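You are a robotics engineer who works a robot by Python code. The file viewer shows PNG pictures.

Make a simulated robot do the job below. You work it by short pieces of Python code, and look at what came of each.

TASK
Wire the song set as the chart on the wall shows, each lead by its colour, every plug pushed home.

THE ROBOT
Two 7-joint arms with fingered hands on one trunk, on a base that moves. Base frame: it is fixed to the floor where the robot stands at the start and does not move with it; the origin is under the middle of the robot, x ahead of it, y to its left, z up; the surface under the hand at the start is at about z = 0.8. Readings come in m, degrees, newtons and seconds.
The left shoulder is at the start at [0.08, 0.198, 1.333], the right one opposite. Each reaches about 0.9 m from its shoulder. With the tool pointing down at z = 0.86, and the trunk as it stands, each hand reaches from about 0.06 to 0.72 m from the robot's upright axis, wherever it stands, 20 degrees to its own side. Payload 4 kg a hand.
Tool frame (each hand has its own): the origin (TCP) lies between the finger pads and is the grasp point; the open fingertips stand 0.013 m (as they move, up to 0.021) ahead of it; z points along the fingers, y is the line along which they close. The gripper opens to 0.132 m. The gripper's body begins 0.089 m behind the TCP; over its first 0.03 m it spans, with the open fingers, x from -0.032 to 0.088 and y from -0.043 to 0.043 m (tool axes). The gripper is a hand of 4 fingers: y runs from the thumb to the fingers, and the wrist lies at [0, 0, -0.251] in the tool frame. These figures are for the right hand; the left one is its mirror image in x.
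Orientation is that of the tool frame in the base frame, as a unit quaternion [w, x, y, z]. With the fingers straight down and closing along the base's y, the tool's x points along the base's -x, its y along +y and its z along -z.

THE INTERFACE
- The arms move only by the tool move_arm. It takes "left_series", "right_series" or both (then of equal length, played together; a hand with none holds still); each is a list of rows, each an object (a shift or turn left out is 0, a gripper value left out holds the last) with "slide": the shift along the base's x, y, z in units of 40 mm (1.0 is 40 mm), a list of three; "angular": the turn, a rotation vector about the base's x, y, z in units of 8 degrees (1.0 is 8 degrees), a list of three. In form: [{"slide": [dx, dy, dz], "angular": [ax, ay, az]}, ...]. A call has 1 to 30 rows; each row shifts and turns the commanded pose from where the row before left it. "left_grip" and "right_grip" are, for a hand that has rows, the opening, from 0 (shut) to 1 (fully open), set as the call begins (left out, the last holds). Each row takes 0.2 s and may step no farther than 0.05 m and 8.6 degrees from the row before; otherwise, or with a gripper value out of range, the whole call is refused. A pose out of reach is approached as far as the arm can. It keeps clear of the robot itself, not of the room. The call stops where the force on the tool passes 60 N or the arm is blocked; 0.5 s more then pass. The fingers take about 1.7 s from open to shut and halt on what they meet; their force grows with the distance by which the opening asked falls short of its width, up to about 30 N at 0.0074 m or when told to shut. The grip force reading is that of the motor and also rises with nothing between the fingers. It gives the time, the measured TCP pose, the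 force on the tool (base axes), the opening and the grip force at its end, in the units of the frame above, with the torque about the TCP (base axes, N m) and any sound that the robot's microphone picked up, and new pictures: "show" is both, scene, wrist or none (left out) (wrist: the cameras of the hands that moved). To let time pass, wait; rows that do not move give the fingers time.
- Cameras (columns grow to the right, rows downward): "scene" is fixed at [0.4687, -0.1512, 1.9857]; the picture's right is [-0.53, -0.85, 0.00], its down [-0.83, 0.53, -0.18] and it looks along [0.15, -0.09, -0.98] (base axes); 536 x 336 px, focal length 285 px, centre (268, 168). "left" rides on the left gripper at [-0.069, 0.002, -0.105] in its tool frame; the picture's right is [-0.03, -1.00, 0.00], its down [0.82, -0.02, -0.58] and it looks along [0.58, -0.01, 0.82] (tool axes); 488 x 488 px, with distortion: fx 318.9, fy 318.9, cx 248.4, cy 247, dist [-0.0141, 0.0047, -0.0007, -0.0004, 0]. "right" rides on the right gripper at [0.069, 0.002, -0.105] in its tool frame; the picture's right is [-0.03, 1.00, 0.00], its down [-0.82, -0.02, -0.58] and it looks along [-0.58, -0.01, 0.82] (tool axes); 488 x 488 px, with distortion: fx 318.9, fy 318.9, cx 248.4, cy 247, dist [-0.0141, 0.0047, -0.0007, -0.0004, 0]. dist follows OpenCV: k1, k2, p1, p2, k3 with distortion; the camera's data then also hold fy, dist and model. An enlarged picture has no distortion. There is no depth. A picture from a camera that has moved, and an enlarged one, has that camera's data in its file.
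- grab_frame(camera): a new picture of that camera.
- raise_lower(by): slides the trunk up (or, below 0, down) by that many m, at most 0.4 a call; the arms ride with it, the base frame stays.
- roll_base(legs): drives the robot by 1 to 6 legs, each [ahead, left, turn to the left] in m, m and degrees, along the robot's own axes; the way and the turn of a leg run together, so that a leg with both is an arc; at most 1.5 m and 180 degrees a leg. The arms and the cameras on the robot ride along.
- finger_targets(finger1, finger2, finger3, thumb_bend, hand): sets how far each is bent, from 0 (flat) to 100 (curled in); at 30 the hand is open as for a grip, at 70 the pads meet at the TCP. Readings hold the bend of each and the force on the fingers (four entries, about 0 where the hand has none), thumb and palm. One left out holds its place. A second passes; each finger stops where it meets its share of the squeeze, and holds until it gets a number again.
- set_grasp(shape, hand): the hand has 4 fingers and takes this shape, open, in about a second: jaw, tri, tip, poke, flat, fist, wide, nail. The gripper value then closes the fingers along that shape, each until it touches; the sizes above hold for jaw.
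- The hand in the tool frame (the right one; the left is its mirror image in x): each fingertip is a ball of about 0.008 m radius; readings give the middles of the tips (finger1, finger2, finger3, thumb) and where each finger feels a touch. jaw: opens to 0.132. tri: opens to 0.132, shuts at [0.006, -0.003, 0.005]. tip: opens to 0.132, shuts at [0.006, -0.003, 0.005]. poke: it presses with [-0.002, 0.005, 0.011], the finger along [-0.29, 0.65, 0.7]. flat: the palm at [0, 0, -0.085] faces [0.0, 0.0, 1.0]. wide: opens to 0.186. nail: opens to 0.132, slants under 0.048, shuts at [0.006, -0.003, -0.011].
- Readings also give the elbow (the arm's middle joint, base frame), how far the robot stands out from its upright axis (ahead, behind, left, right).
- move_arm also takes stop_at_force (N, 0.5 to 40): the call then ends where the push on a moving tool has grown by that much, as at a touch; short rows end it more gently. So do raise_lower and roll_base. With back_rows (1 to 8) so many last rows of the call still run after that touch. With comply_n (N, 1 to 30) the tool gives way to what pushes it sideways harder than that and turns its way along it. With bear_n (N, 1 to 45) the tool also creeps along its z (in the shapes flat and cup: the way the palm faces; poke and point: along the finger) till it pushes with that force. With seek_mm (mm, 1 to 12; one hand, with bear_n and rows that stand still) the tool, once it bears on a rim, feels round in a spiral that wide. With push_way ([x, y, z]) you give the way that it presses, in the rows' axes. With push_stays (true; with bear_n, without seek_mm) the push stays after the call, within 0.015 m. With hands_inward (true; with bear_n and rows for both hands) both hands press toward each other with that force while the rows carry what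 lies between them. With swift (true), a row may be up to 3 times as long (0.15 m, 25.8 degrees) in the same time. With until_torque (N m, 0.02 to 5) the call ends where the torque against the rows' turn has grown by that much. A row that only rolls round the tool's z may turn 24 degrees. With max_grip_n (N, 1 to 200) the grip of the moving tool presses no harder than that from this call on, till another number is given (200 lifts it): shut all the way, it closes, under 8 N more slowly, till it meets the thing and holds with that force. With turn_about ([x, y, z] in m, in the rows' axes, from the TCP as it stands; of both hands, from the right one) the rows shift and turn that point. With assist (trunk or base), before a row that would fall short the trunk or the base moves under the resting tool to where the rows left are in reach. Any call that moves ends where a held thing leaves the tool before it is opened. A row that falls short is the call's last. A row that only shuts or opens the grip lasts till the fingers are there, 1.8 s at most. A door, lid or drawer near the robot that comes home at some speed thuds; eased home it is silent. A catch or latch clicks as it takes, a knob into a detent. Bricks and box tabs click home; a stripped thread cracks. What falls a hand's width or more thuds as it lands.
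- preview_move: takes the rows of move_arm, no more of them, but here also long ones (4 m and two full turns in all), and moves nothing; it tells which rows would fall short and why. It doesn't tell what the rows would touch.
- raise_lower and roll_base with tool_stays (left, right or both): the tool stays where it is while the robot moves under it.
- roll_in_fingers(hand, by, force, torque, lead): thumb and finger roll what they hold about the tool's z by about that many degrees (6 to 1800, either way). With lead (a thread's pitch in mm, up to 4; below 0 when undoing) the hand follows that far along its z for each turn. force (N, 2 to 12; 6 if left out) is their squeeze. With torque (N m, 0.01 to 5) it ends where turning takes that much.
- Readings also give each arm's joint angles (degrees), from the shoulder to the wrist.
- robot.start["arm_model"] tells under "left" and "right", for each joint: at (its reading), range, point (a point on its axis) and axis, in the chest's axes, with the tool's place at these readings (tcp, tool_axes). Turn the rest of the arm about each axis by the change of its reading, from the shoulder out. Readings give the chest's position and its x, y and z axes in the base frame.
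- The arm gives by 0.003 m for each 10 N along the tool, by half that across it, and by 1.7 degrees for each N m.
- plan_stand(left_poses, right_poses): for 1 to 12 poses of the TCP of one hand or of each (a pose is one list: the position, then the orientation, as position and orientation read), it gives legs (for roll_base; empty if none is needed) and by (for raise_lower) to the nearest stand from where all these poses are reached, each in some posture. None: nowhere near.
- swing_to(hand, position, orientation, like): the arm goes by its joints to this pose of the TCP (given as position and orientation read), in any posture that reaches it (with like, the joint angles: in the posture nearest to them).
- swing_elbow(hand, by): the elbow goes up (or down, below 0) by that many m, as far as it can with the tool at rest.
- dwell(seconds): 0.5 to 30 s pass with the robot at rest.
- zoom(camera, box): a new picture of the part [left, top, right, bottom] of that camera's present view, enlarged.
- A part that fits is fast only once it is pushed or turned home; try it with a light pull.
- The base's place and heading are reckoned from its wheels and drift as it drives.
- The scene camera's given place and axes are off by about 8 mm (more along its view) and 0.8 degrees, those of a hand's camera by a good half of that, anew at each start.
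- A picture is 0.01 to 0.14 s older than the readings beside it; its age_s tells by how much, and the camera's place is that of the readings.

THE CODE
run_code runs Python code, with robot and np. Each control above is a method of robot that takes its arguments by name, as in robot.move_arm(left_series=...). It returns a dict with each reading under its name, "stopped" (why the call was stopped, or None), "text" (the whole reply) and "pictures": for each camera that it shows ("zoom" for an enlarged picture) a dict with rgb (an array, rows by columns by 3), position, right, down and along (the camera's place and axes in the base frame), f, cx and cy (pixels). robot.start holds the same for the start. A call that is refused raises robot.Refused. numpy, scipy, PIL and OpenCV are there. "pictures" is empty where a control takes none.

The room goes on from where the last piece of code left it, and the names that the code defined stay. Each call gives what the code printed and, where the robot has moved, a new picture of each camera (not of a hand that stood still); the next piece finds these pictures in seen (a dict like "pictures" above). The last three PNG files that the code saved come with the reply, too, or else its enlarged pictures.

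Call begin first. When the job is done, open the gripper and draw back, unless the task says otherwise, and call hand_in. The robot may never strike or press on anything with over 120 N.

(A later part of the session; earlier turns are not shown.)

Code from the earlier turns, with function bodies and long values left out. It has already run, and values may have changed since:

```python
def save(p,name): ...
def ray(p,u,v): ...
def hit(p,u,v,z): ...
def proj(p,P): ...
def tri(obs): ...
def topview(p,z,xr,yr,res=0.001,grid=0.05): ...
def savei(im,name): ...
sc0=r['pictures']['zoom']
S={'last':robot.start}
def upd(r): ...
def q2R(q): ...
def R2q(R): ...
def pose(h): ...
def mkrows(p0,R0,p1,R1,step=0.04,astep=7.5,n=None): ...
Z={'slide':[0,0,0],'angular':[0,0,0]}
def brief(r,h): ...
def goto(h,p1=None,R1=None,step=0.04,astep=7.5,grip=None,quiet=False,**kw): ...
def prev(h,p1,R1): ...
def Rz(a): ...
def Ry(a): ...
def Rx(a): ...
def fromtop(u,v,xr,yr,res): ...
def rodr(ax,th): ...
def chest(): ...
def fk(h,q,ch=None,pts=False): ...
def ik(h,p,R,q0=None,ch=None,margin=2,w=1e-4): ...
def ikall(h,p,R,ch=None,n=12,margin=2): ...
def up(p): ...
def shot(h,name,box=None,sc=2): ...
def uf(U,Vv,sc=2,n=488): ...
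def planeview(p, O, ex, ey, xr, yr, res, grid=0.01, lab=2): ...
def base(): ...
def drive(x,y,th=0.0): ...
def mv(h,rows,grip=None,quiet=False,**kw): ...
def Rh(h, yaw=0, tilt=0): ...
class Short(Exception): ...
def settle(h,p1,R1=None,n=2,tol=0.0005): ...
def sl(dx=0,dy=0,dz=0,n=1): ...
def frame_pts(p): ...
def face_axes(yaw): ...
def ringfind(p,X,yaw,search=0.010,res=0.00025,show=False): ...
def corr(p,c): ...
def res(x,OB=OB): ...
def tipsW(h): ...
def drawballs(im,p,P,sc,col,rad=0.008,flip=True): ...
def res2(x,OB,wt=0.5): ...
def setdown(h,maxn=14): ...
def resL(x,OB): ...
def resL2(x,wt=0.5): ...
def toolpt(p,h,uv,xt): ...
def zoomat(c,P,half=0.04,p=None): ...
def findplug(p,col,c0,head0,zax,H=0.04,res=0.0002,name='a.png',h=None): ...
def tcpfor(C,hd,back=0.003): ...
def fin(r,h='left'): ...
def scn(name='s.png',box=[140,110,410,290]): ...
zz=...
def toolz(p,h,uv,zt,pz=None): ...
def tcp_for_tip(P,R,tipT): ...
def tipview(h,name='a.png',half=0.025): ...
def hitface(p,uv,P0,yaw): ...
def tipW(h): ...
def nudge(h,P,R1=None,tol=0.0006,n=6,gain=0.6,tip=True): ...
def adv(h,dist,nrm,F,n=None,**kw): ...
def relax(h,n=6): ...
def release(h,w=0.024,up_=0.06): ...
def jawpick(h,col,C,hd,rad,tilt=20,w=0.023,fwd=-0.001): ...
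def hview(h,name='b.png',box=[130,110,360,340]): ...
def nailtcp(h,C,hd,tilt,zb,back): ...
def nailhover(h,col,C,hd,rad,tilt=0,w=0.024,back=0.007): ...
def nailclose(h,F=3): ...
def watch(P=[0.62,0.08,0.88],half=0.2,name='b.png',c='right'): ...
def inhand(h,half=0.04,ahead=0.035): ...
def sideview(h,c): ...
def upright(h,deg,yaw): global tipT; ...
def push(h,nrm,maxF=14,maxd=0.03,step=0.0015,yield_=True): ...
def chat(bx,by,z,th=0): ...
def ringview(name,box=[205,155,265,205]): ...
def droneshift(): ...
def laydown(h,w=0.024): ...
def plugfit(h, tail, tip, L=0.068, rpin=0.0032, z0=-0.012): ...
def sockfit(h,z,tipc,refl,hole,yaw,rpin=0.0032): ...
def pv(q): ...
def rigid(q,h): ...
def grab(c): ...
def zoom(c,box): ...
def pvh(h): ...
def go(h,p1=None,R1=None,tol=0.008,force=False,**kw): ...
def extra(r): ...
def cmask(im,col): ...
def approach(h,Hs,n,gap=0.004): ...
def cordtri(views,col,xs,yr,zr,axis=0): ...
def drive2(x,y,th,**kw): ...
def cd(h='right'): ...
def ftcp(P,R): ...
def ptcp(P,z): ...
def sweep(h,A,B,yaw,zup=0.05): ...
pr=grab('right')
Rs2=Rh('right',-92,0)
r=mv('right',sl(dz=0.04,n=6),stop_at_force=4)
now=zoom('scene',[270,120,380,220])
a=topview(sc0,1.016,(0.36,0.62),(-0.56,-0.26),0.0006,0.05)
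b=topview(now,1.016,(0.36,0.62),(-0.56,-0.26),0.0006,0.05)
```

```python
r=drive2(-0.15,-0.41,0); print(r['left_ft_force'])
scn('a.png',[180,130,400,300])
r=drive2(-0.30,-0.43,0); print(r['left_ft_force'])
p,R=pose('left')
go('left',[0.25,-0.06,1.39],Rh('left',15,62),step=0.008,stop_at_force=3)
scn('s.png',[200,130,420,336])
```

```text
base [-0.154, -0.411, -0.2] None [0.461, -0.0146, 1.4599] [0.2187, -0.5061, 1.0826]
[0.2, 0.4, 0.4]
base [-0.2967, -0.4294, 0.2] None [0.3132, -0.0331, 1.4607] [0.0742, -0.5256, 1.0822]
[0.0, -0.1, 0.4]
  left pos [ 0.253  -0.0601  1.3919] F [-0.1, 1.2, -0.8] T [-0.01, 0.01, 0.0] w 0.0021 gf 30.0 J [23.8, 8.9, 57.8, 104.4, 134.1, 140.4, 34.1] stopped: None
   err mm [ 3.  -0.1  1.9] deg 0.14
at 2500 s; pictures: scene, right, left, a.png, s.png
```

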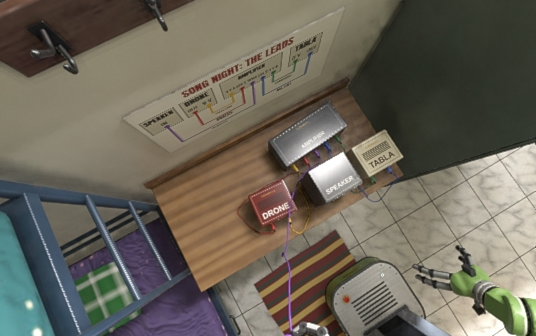

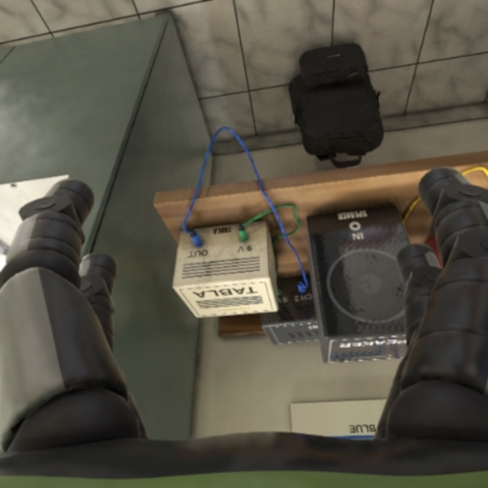

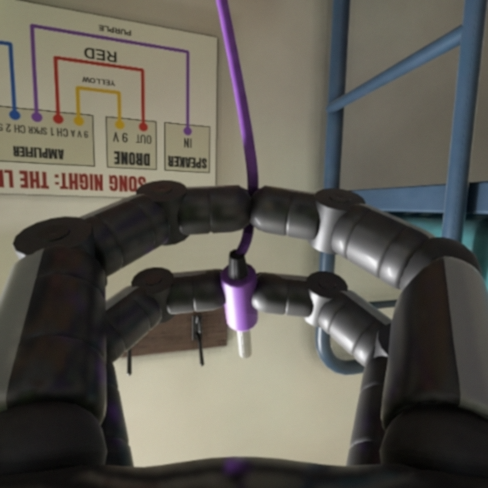

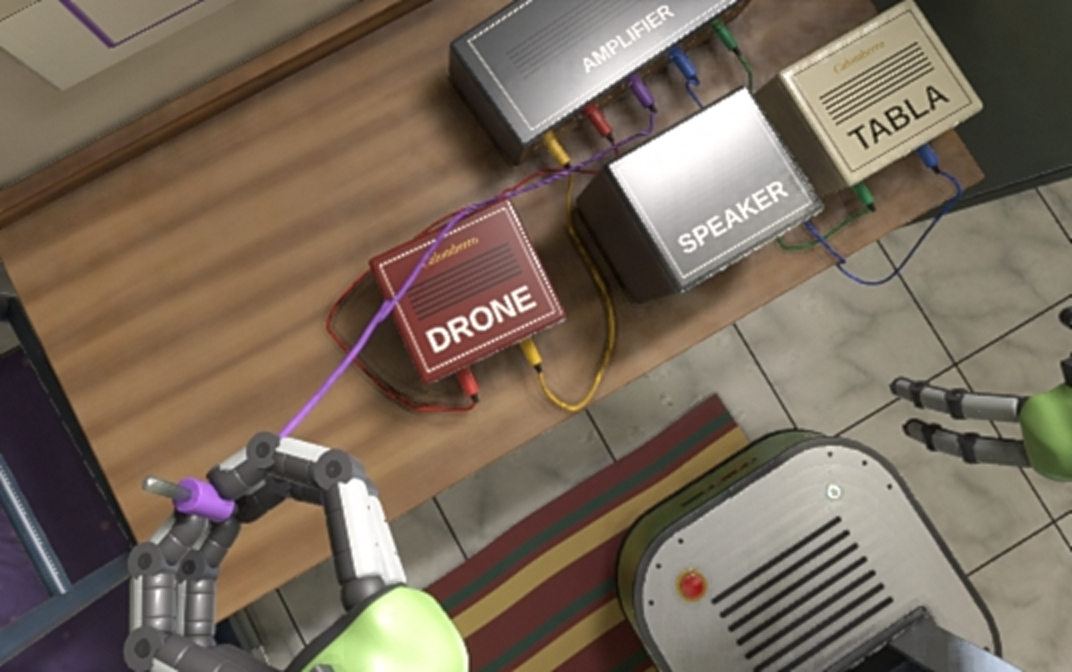

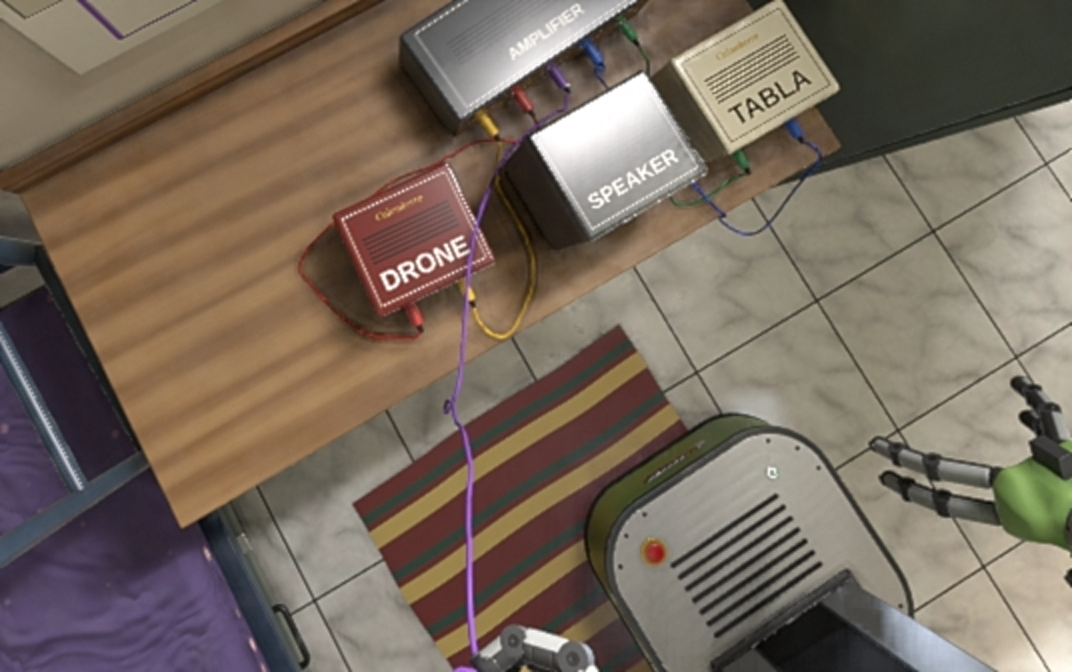

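```python
r=drive2(-0.35,-0.45,0); print(r['left_ft_force'])
go('left',[0.13,-0.17,1.32],Rh('left',10,52),step=0.01,stop_at_force=3)
go('left',[0.10,-0.28,1.24],Rh('left',0,42),step=0.01,stop_at_force=3)
scn('a.png',[240,130,460,336])
go('left',[0.09,-0.30,1.05],Rh('left',0,12),step=0.012,stop_at_force=3)
go('left',[0.09,-0.31,0.90],Rh('left',-8,5),step=0.012,stop_at_force=3)
scn('s.png',[240,130,460,336])
inhand('left')
```

```text
base [-0.3474, -0.4487, 0.1] None [0.1932, -0.0811, 1.3933] [0.0176, -0.5467, 1.0825]
[-0.5, 0.3, 0.7]
  left pos [ 0.135  -0.1675  1.3174] F [0.3, -0.6, -0.3] T [0.02, -0.02, -0.04] w 0.0021 gf 30.2 J [13.1, -20.0, 72.5, 111.8, 123.1, 147.6, 29.2] stopped: None
   err mm [ 5.   2.5 -2.6] deg 0.26
  left pos [ 0.1016 -0.2789  1.2402] F [0.5, 0.7, -0.4] T [0.03, -0.02, -0.01] w 0.0021 gf 30.0 J [-8.8, -31.7, 68.7, 117.9, 112.6, 148.6, 33.3] stopped: None
   err mm [1.6 1.1 0.2] deg 0.49
  left pos [ 0.0896 -0.3008  1.05  ] F [-0.4, 0.9, 0.4] T [0.0, 0.0, -0.01] w 0.0021 gf 29.1 J [-9.3, -25.8, 56.2, 96.0, 114.5, 152.3, 34.5] stopped: None
   err mm [-0.4 -0.8  0. ] deg 0.23
  left pos [ 0.09   -0.3111  0.8997] F [-0.1, 1.1, -0.1] T [-0.03, -0.01, 0.0] w 0.0021 gf 30.0 J [-9.5, -13.9, 29.0, 90.1, 136.4, 124.9, 47.9] stopped: None
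   err mm [ 0.  -1.1 -0.3] deg 0.52
at 2529 s; pictures: scene, right, left, a.png, s.png, b.png
```

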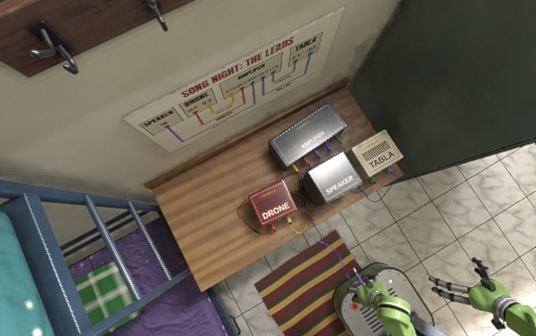

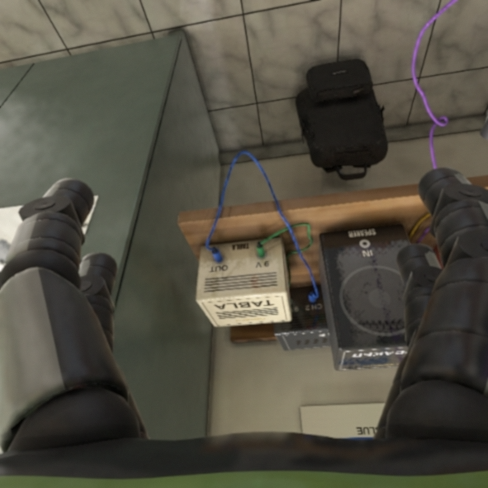

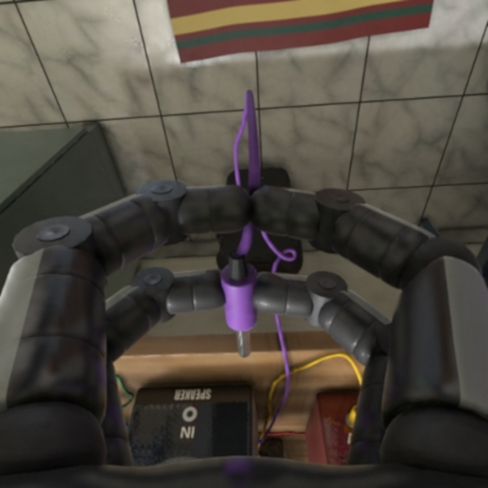

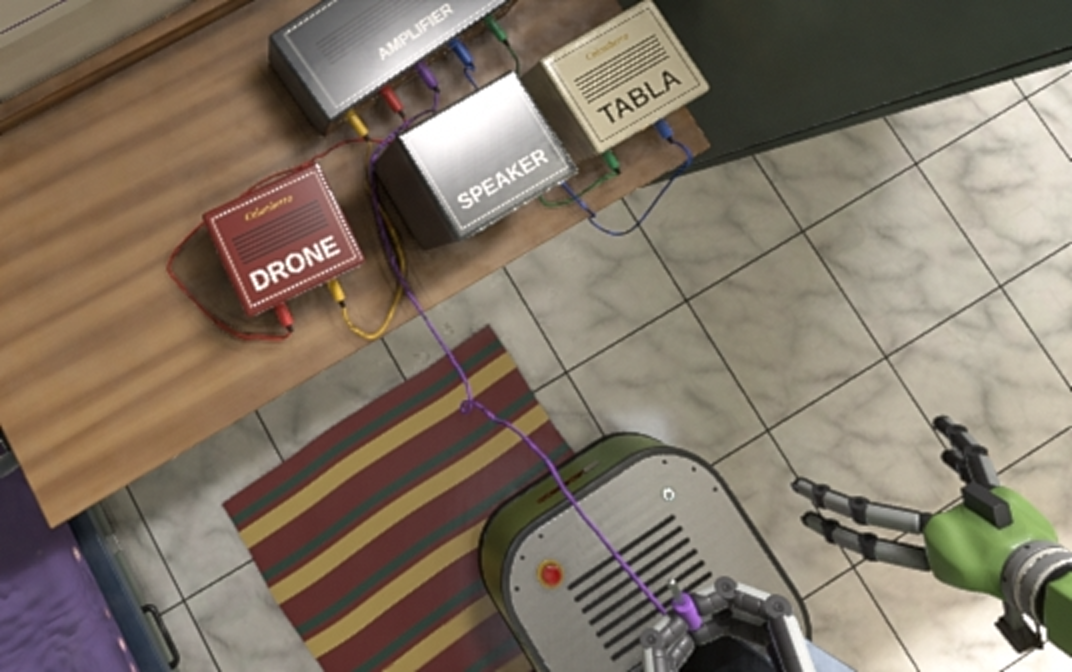

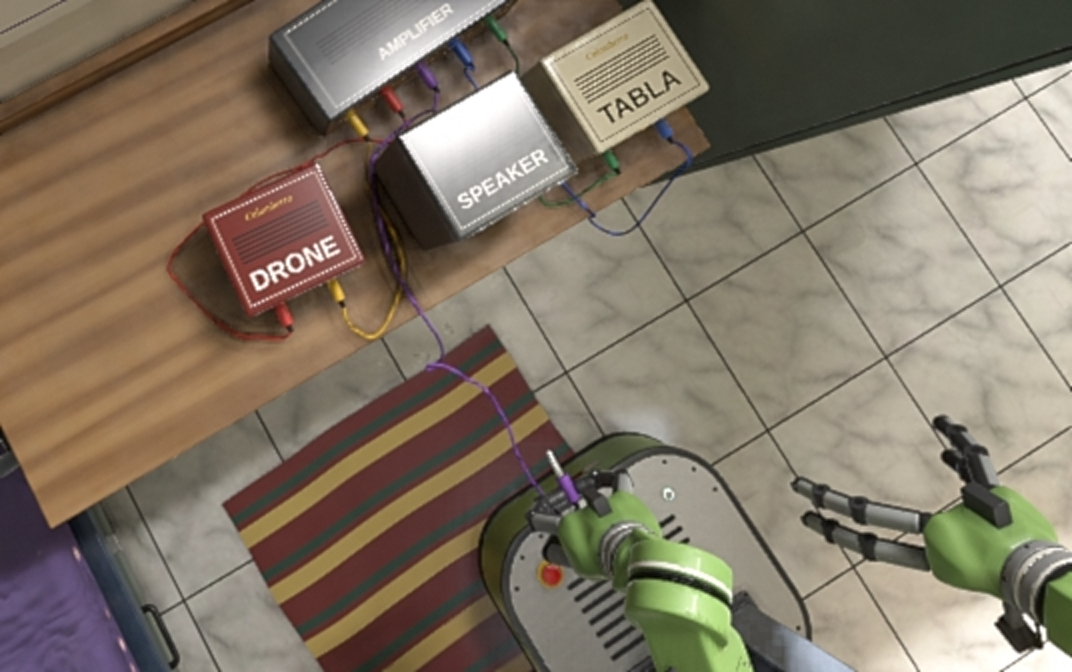

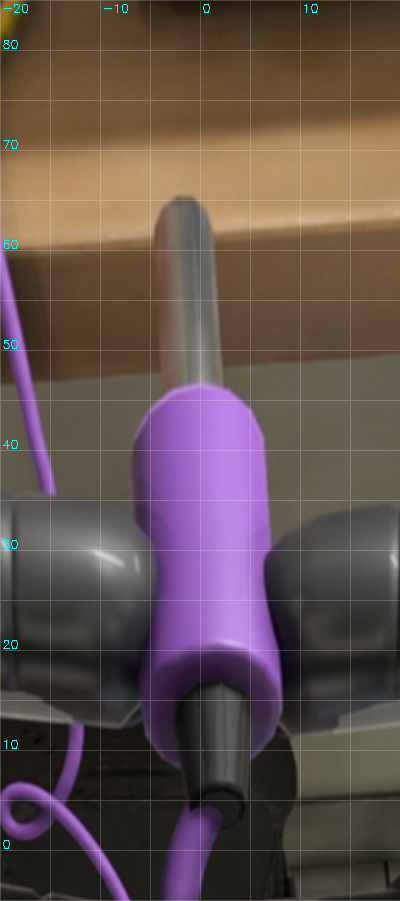

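```python
tipT,pit,yw=plugfit('left',(2.3,0.5),(-1.6,61.4))
r=drive2(-0.20,-0.44,0)
nS,lS=face_axes(-2.3)
RI=Rh('left',-2.3-yw,pit)
go('left',[0.285,-0.415,0.86],RI,step=0.012,stop_at_force=4)
r=drive2(-0.085,-0.42,0,tool_stays='left'); print(r['chest position'],r['left_joint angles'],r['right_position'])
z=tipview('left','a.png',0.07)
scn('s.png',[260,130,440,280])
```

```text
pitch down 6.7 yaw left 3.5 tipT [ 0.0663 -0.0017 -0.0063]
base [-0.2028, -0.442, 0.0] None [0.2382, -0.3015, 0.8979] [0.1714, -0.5364, 1.079]
  left pos [ 0.2819 -0.4149  0.8629] F [0.3, 0.4, -0.7] T [-0.01, -0.01, -0.02] w 0.0021 gf 29.8 J [-24.4, 3.0, 18.6, 75.4, 142.1, 110.1, 72.6] stopped: None
   err mm [-3.1  0.1  2.9] deg 0.19
   !! cut short: leg 1
base [-0.1788, -0.4353, 0.2] None [0.2801, -0.4152, 0.8632] [0.1915, -0.5334, 1.0806]
[-0.1789, -0.437, 1.4229] [-26.7, -1.5, 20.0, 79.8, 140.9, 111.9, 74.0] [0.1915, -0.5334, 1.0806]
at 2542 s; pictures: scene, right, left, a.png, s.png
```

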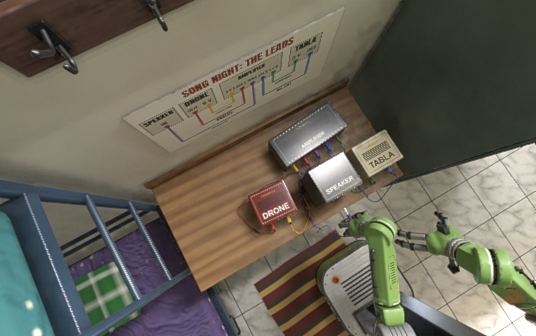

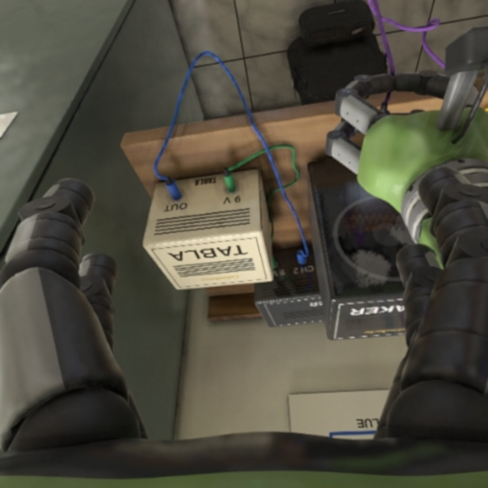

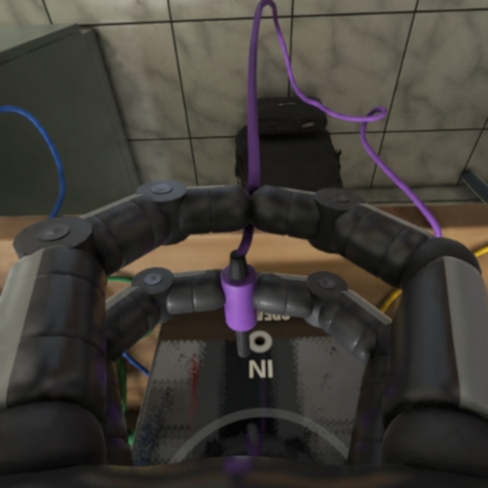

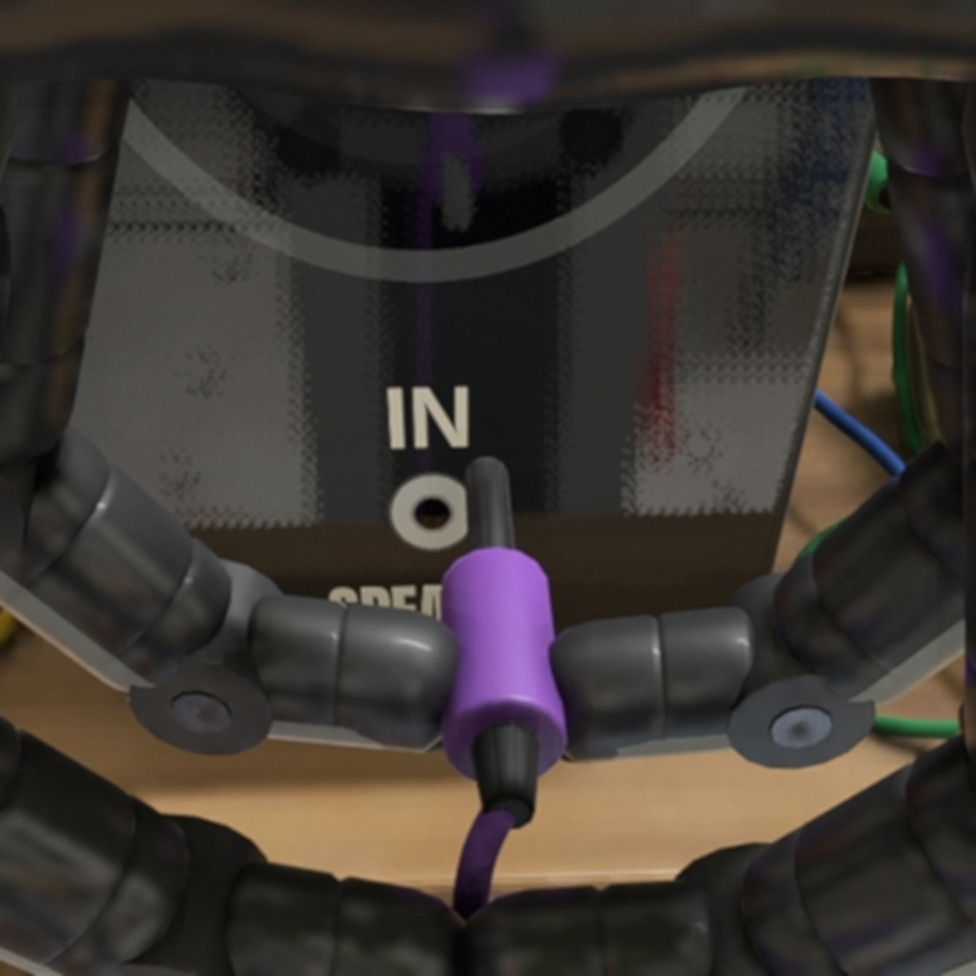

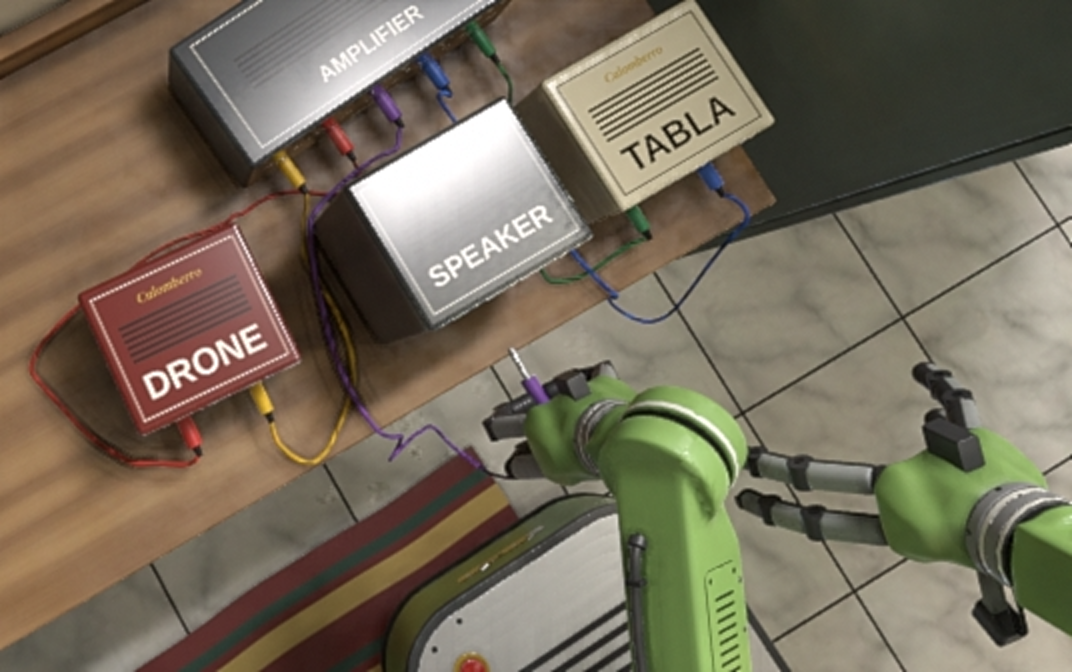

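```python
print(S['last']['text'][-500:])
r=mv('right',sl(dy=-0.02,dx=0.0,n=2))
upd(robot.set_grasp(shape='fist',hand='right'))
go('right',[0.26,-0.60,1.10],Rh('right',10,20),step=0.015)
r=drive2(-0.085,-0.42,0,tool_stays='left'); print(r['chest position'],r['left_joint angles'],r['right_position'])
z=tipview('left','a.png',0.05)
for P,y,t in [([0.42,-0.55,1.10],20,20),([0.475,-0.43,1.06],35,15),([0.475,-0.43,1.02],35,15)]:
    q,e,a=ik('right',np.array(P),Rh('right',y,t)); print(P,q.round(0),round(e,4),round(a,1))
```

```text
82, 0.0735, 0.0051], [-0.0182, 0.0738, 0.0052], [-0.018, -0.0741, 0.0043], [0.0188, -0.0743, 0.0051]]
right_joint angles: [-29.4, -57.9, 80.1, 99.0, 118.1, 132.6, 75.2]
right_elbow: [-0.1361, -0.6519, 1.1891]
trunk travel left (down, up): [-0.831, 0.009]
robot x, y, heading: [-0.1788, -0.4353, 0.2]
stands out: [0.489, 0.275, 0.288, 0.346]
chest position: [-0.1789, -0.437, 1.4229]
chest axes: [[1.0, 0.0031, 0.0002], [-0.0031, 1.0, 0.0008], [-0.0002, -0.0008, 1.0]]
stops so far: 4
cut short: leg 1
  right pos [ 0.1943 -0.5517  1.0794] F [0.0, -0.4, 0.8] T [0.04, 0.02, -0.02] w 0.1318 gf 0.1 J [-25.2, -58.3, 78.8, 101.8, 119.0, 133.1, 70.9] stopped: None
  right pos [ 0.2606 -0.601   1.1016] F [0.5, 0.3, -0.5] T [0.0, -0.02, -0.01] w 0.0001 gf 0.0 J [-3.6, -48.9, 84.5, 89.2, 133.4, 132.6, 35.8] stopped: None
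   err mm [ 0.6 -1.   1.6] deg 0.18
base [-0.0845, -0.4209, 0.2] None [0.2804, -0.4148, 0.8627] [0.3531, -0.5848, 1.1007]
[-0.0841, -0.4207, 1.4203] [-36.7, -15.8, 23.1, 92.7, 138.1, 115.1, 82.1] [0.3531, -0.5848, 1.1007]
[0.42, -0.55, 1.1] [ -6. -30.  82.  71. 137. 131.  31.] 0.0 0.0
[0.475, -0.43, 1.06] [-19.  -1.  63.  53. 140. 126.  31.] 0.0 0.0
[0.475, -0.43, 1.02] [-19.  -2.  58.  54. 144. 118.  35.] 0.0 0.0
at 2550 s; pictures: scene, right, a.png
```

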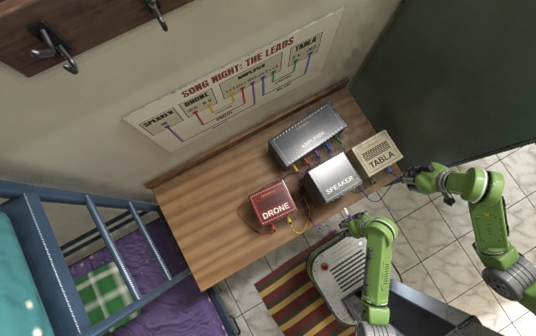

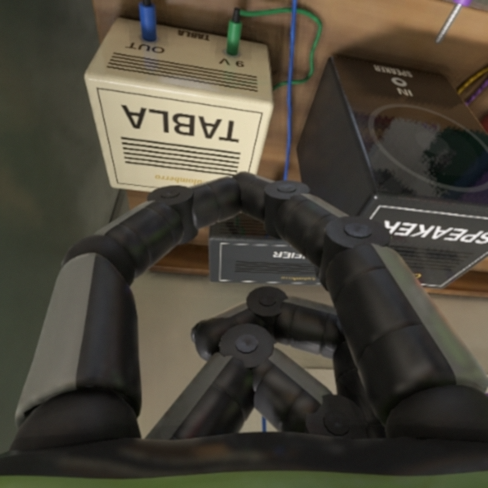

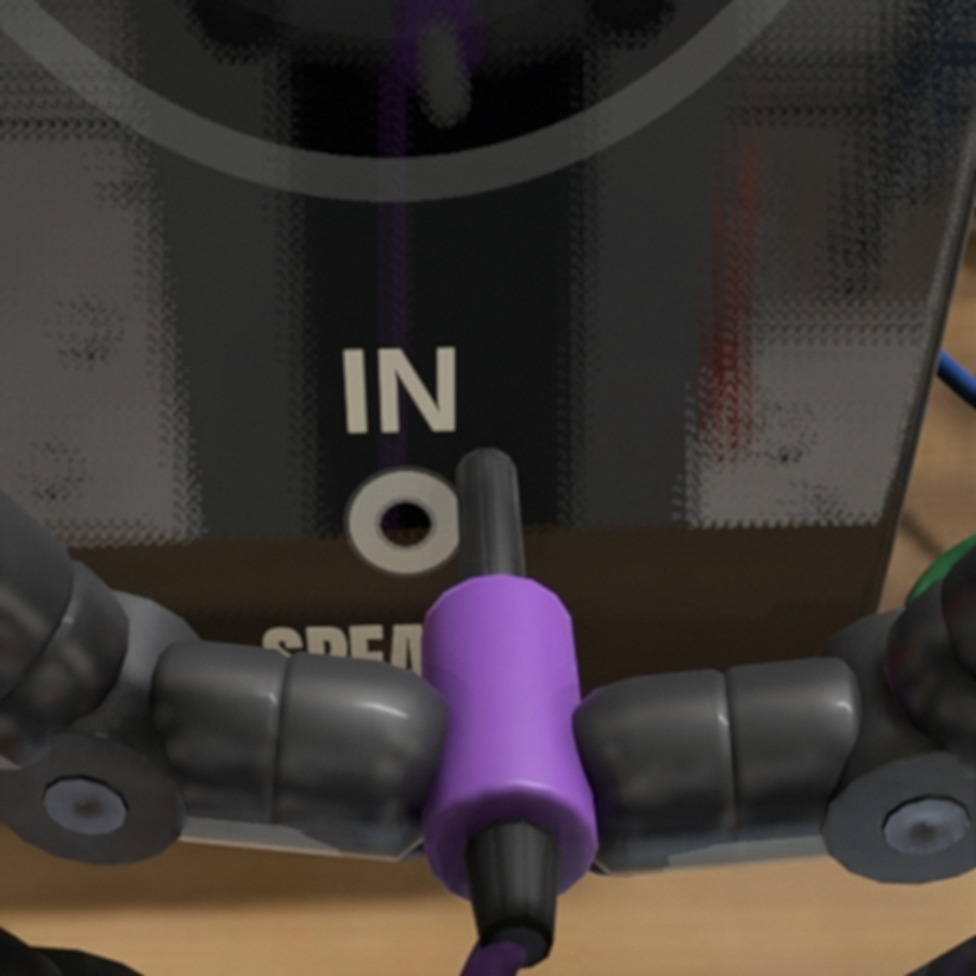

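```python
Hs=sockfit('left',z,(487,478),(446,106),(406,522),-2.3)
go('right',[0.35,-0.58,1.06],Rh('right',65,38),step=0.015); mv('right',[Z]*3,quiet=True)
p,R=pose('left')
pr=grab('right')
zz=zoomat('right',p+R.apply([0.035,0,-0.01]),0.06)
savei(planeview(zz,tipW('left'),nS,np.array([0,0,1.]),(-0.09,0.03),(-0.03,0.03),0.00015,0.01),'b.png')
savei(planeview(pr,np.array([0,tipW('left')[1],0.]),np.array([1.,0,0]),np.array([0,0,1.]),(0.18,0.46),(0.80,1.12),0.0005,0.02),'s.png')
print(tipW('left'))
```

```text
tip px pred [486.36407268 506.74882507] seen (487, 478)
gap tip-face mm 47.3 resid [-0.  -0.7  0.1]
hole [ 0.3942 -0.4138  0.8427]
hole by z [ 0.3999 -0.4141  0.8392] tip corr [ 1.3 -0.3  2.3]
Traceback (most recent call last):
  File "code263", line 2, in <module>
    go('right',[0.35,-0.58,1.06],Rh('right',65,38),step=0.015); mv('right',[Z]*3,quiet=True)
    ~~^^^^^^^^^^^^^^^^^^^^^^^^^^^^^^^^^^^^^^^^^^^^^^^^^^^^^^^^
  File "code145", line 11, in go
    if W[1]<-0.745 or W[1]>0.17 or W[0]>0.755: raise Short('guard: %s point %.2f behind at %s'%(h,d,W.round(3)))
                                               ^^^^^^^^^^^^^^^^^^^^^^^^^^^^^^^^^^^^^^^^^^^^^^^^^^^^^^^^^^^^^^^^^
Short: guard: right point 0.32 behind at [ 0.267 -0.759  1.312]
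at 2550 s; pictures: none, as the robot has not moved
```

```python
go('right',[0.36,-0.57,1.05],Rh('right',60,28),step=0.015); mv('right',[Z]*3,quiet=True)
p,R=pose('left')
pr=grab('right')
zz=zoomat('right',p+R.apply([0.035,0,-0.01]),0.06)
savei(planeview(zz,tipW('left'),nS,np.array([0,0,1.]),(-0.09,0.03),(-0.03,0.03),0.00015,0.01),'b.png')
savei(planeview(pr,np.array([0,tipW('left')[1],0.]),np.array([1.,0,0]),np.array([0,0,1.]),(0.18,0.46),(0.80,1.12),0.0005,0.02),'s.png')
print(tipW('left'))
```

```text
right pos [ 0.359 -0.57   1.051] F [0.5, 0.1, -0.5] T [0.0, 0.0, -0.01] w 0.0001 gf 0.1 J [10.3, -33.6, 65.6, 88.5, 155.0, 138.2, -21.2] stopped: None
   err mm [-1.  0.  1.] deg 0.06
[ 0.34543099 -0.41988152  0.87688647]
at 2554 s; pictures: scene, right, b.png, s.png
```

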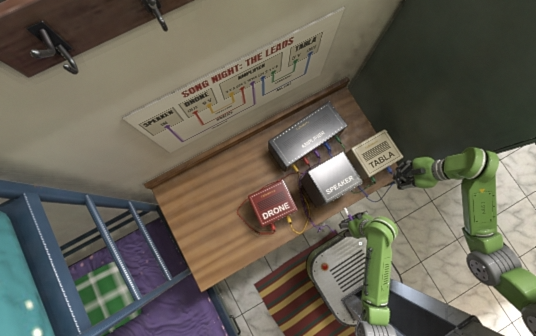

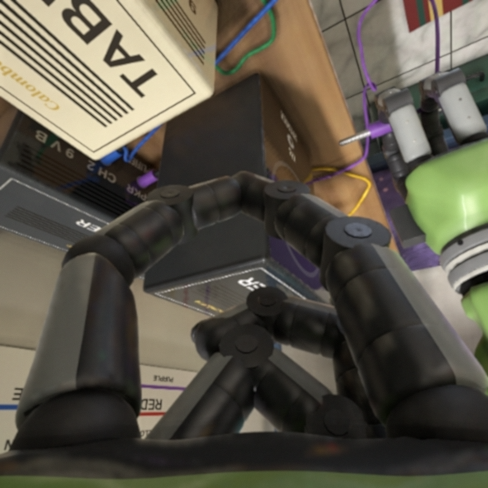

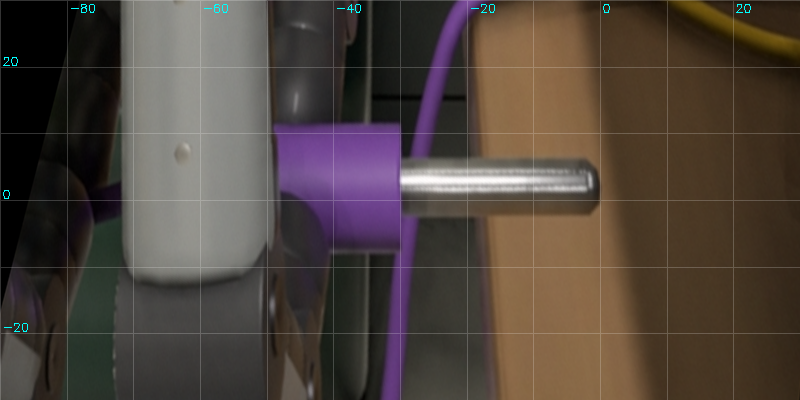

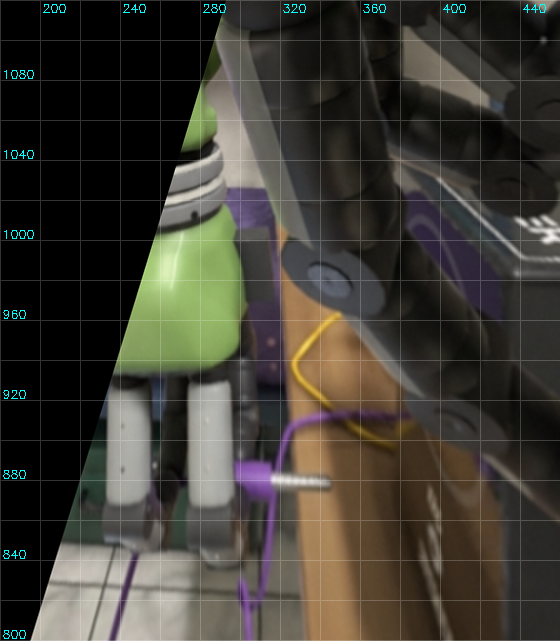

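```python
go('right',[0.42,-0.54,1.09],Rh('right',40,20),step=0.015)
go('right',[0.465,-0.425,1.06],Rh('right',35,12),step=0.012,stop_at_force=4)
r=mv('right',sl(dz=-0.05,n=12),stop_at_force=3)
r=mv('right',[Z]*10,bear_n=22,push_way=[0,0,-1],push_stays=True)
T=tcp_for_tip(Hs-nS*0.016,RI,tipT); print(Hs,T)
go('left',T,RI,step=0.006,stop_at_force=4)
z=tipview('left','a.png',0.04)
scn('s.png',[260,130,440,280])
```

```text
right pos [ 0.4207 -0.5402  1.0896] F [0.1, 0.6, 0.8] T [-0.03, 0.04, 0.04] w 0.0001 gf 0.0 J [-3.5, -20.1, 67.5, 78.9, 137.7, 140.8, 4.6] stopped: None
   err mm [ 0.7 -0.2 -0.4] deg 0.43
  right pos [ 0.4636 -0.4245  1.0598] F [0.6, 0.6, 1.1] T [0.01, 0.0, -0.04] w 0.0001 gf 0.0 J [-20.8, 2.9, 54.0, 62.0, 131.8, 136.4, 26.1] stopped: None
   err mm [-1.4  0.5 -0.2] deg 0.23
   !! stopped in row 7 (right hand): the force on the tool changed by as much as was asked; the commanded pose now lies on the row's line, as far along as the tool got
  right pos [ 0.4649 -0.4238  1.0398] F [0.1, -0.6, 0.8] T [0.03, 0.03, 0.02] w 0.0001 gf 0.2 J [-20.8, 3.0, 50.6, 63.1, 134.4, 132.6, 28.6] stopped: stopped in row 7 (right hand): the force on the tool changed by as much as was asked; the commanded pose now lies on the row's line, as far along as the tool got
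  right pos [ 0.4625 -0.4232  1.0378] F [-3.4, 1.5, 20.7] T [-0.36, 0.32, -0.09] w 0.0001 gf 0.1 J [-20.9, 3.7, 49.6, 62.9, 134.7, 131.7, 29.4] stopped: None
[ 0.39287907 -0.41352092  0.84047209] [ 0.31191911 -0.40800752  0.82643986]
  left pos [ 0.3136 -0.4074  0.825 ] F [0.9, 0.5, -1.4] T [-0.03, 0.01, -0.03] w 0.0021 gf 29.9 J [-32.4, -11.7, 24.2, 79.5, 144.4, 103.6, 84.1] stopped: None
   err mm [ 1.7  0.6 -1.4] deg 0.29
at 2569 s; pictures: scene, right, left, a.png, s.png
```

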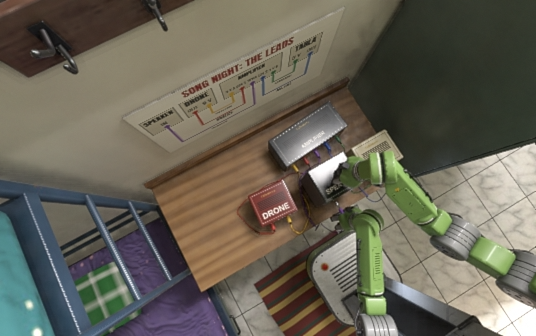

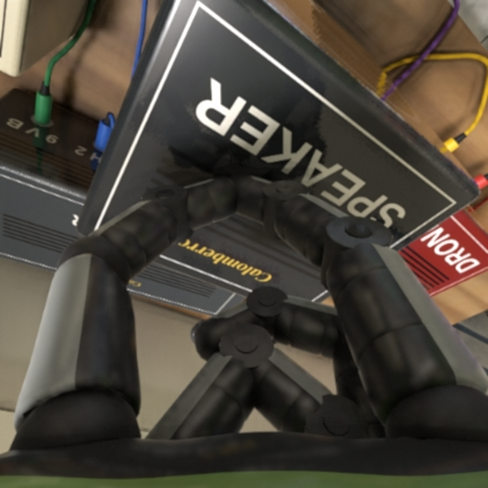

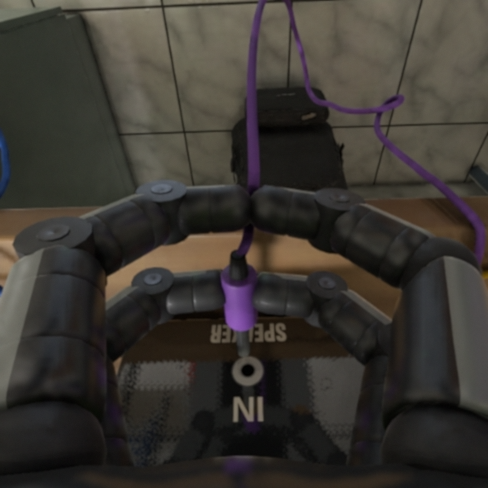

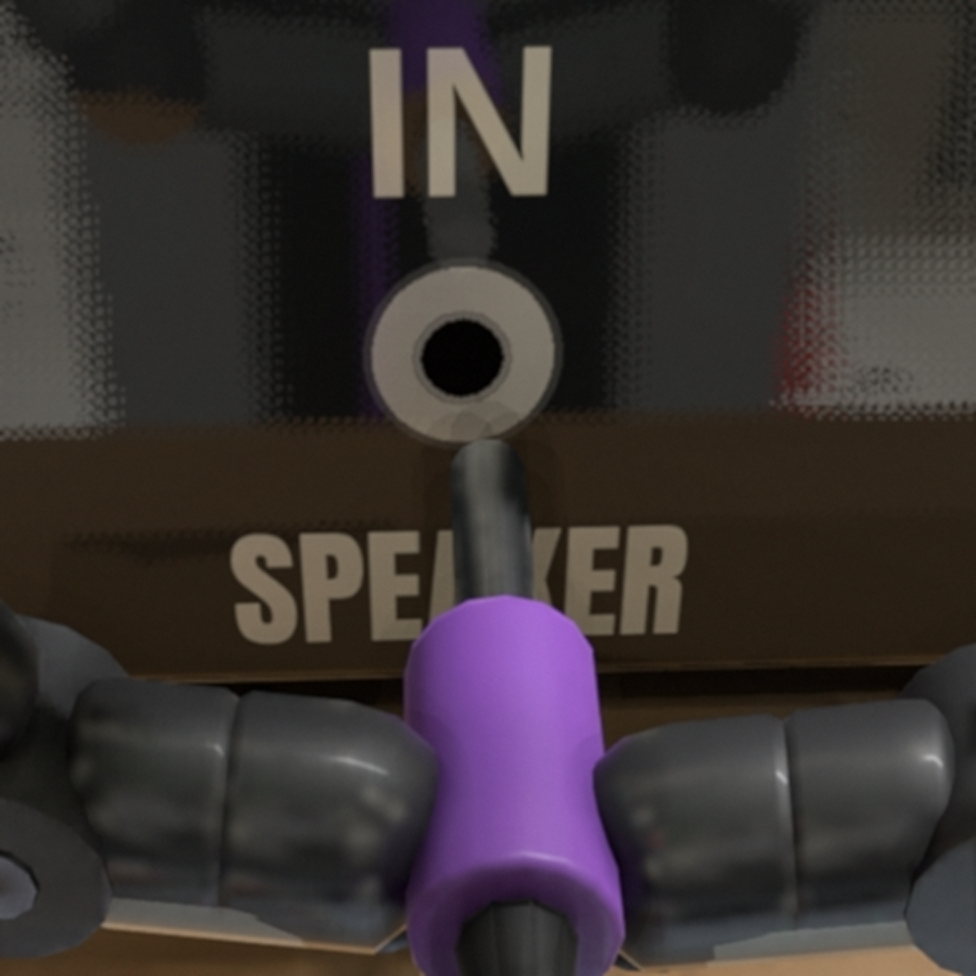

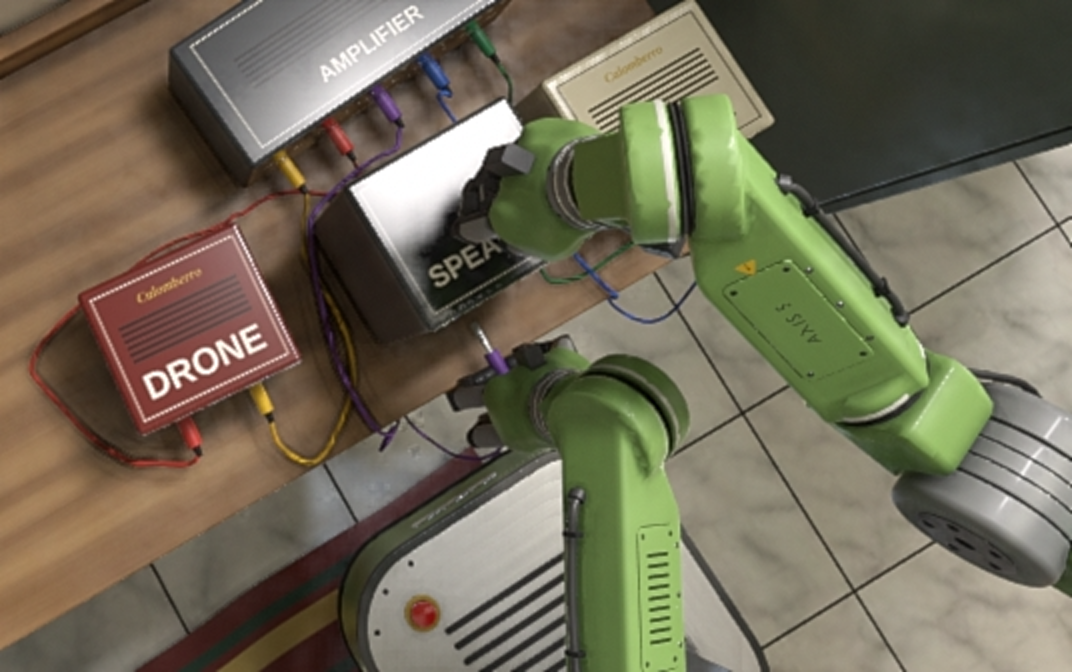

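```python
Hs=sockfit('left',z,(488,474),(462,240),(462,357),-2.3)
z=approach('left',Hs,nS)
```

```text
tip px pred [486.18920283 510.28634665] seen (488, 474)
gap tip-face mm 17.9 resid [-0.  -0.3  0. ]
hole [ 0.3977 -0.4123  0.8408]
hole by z [ 0.4007 -0.4125  0.8392] tip corr [ 1.3 -0.4  2.3]
move [13.9  0.6 -0.9]
[0.28, 0.07, 0.11]
at 2571 s; pictures: scene, left, a.png
```

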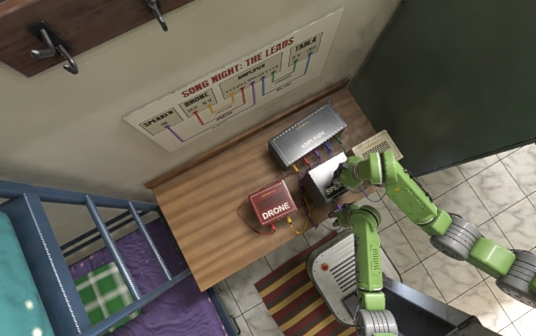

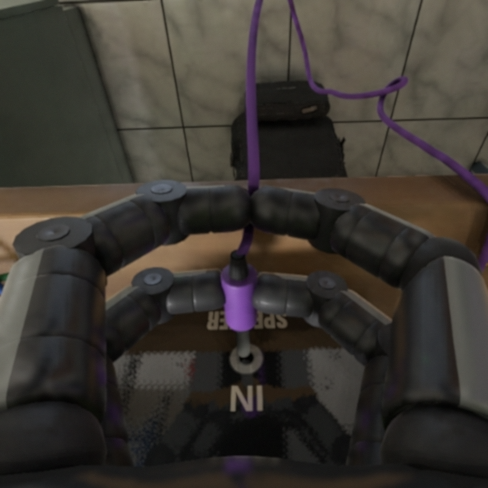

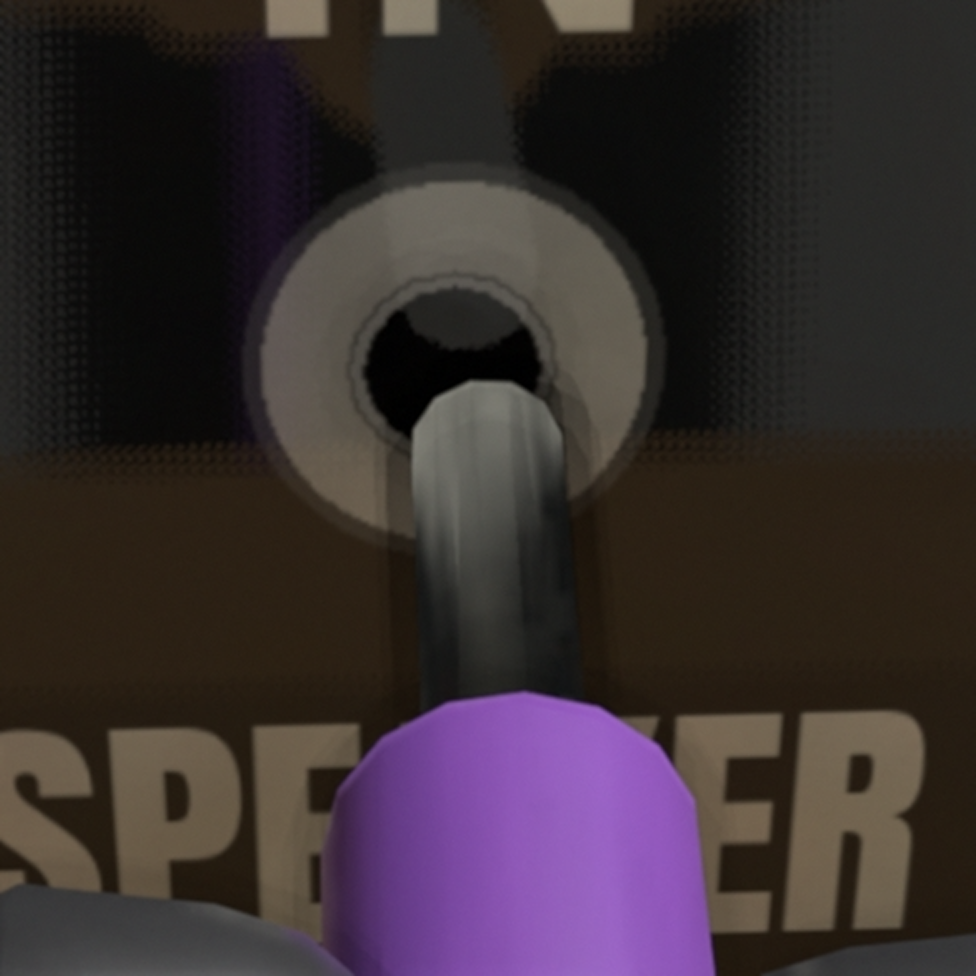

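```python
r=mv('left',sl(*(lS*0.0009))+[Z]*2,quiet=True)
r=push('left',nS,maxF=8,maxd=0.0195)
z=tipview('left','a.png',0.03)
```

```text
d -0.3 lat -1.0 z -0.9 [0.2, 0.05, -0.22] other [-3.7, 3.1, 21.6]
  d 2.6 lat -1.0 z 0.1 [0.67, 0.58, -0.32] other [-3.6, 2.0, 22.4]
  d 2.7 lat -0.7 z -1.0 [0.35, 0.32, 0.27] other [-5.0, 1.2, 21.9]
  d 5.3 lat 0.3 z 0.1 [0.01, 0.45, 0.21] other [-3.6, 1.6, 22.5]
  d 6.3 lat 0.3 z -0.7 [0.65, 0.25, -0.16] other [-4.3, 2.8, 21.7]
  d 7.6 lat 1.0 z -0.6 [0.23, 0.14, 0.19] other [-4.2, 1.8, 21.8]
  d 10.6 lat 0.7 z -1.1 [0.29, 0.17, -0.43] other [-4.3, 1.9, 21.8]
  d 12.4 lat 1.1 z 0.9 [-0.12, 0.1, -0.21] other [-4.7, 2.5, 20.4]
  d 12.0 lat 0.3 z -0.2 [0.28, -0.01, -0.94] other [-3.7, 1.6, 21.4]
  d 14.1 lat -0.2 z 1.5 [-0.19, 0.36, -0.34] other [-3.7, 3.1, 22.2]
  d 15.1 lat 0.4 z 0.6 [-1.18, 0.62, -0.22] other [-3.4, 1.6, 21.5]
  d 16.3 lat 0.3 z -0.3 [-3.02, 0.71, -0.13] other [-2.6, 2.2, 21.1]
  d 17.8 lat 0.3 z -0.6 [-4.35, 0.7, -0.04] other [-2.6, 2.4, 20.4]
at 2586 s; pictures: scene, left, a.png
```

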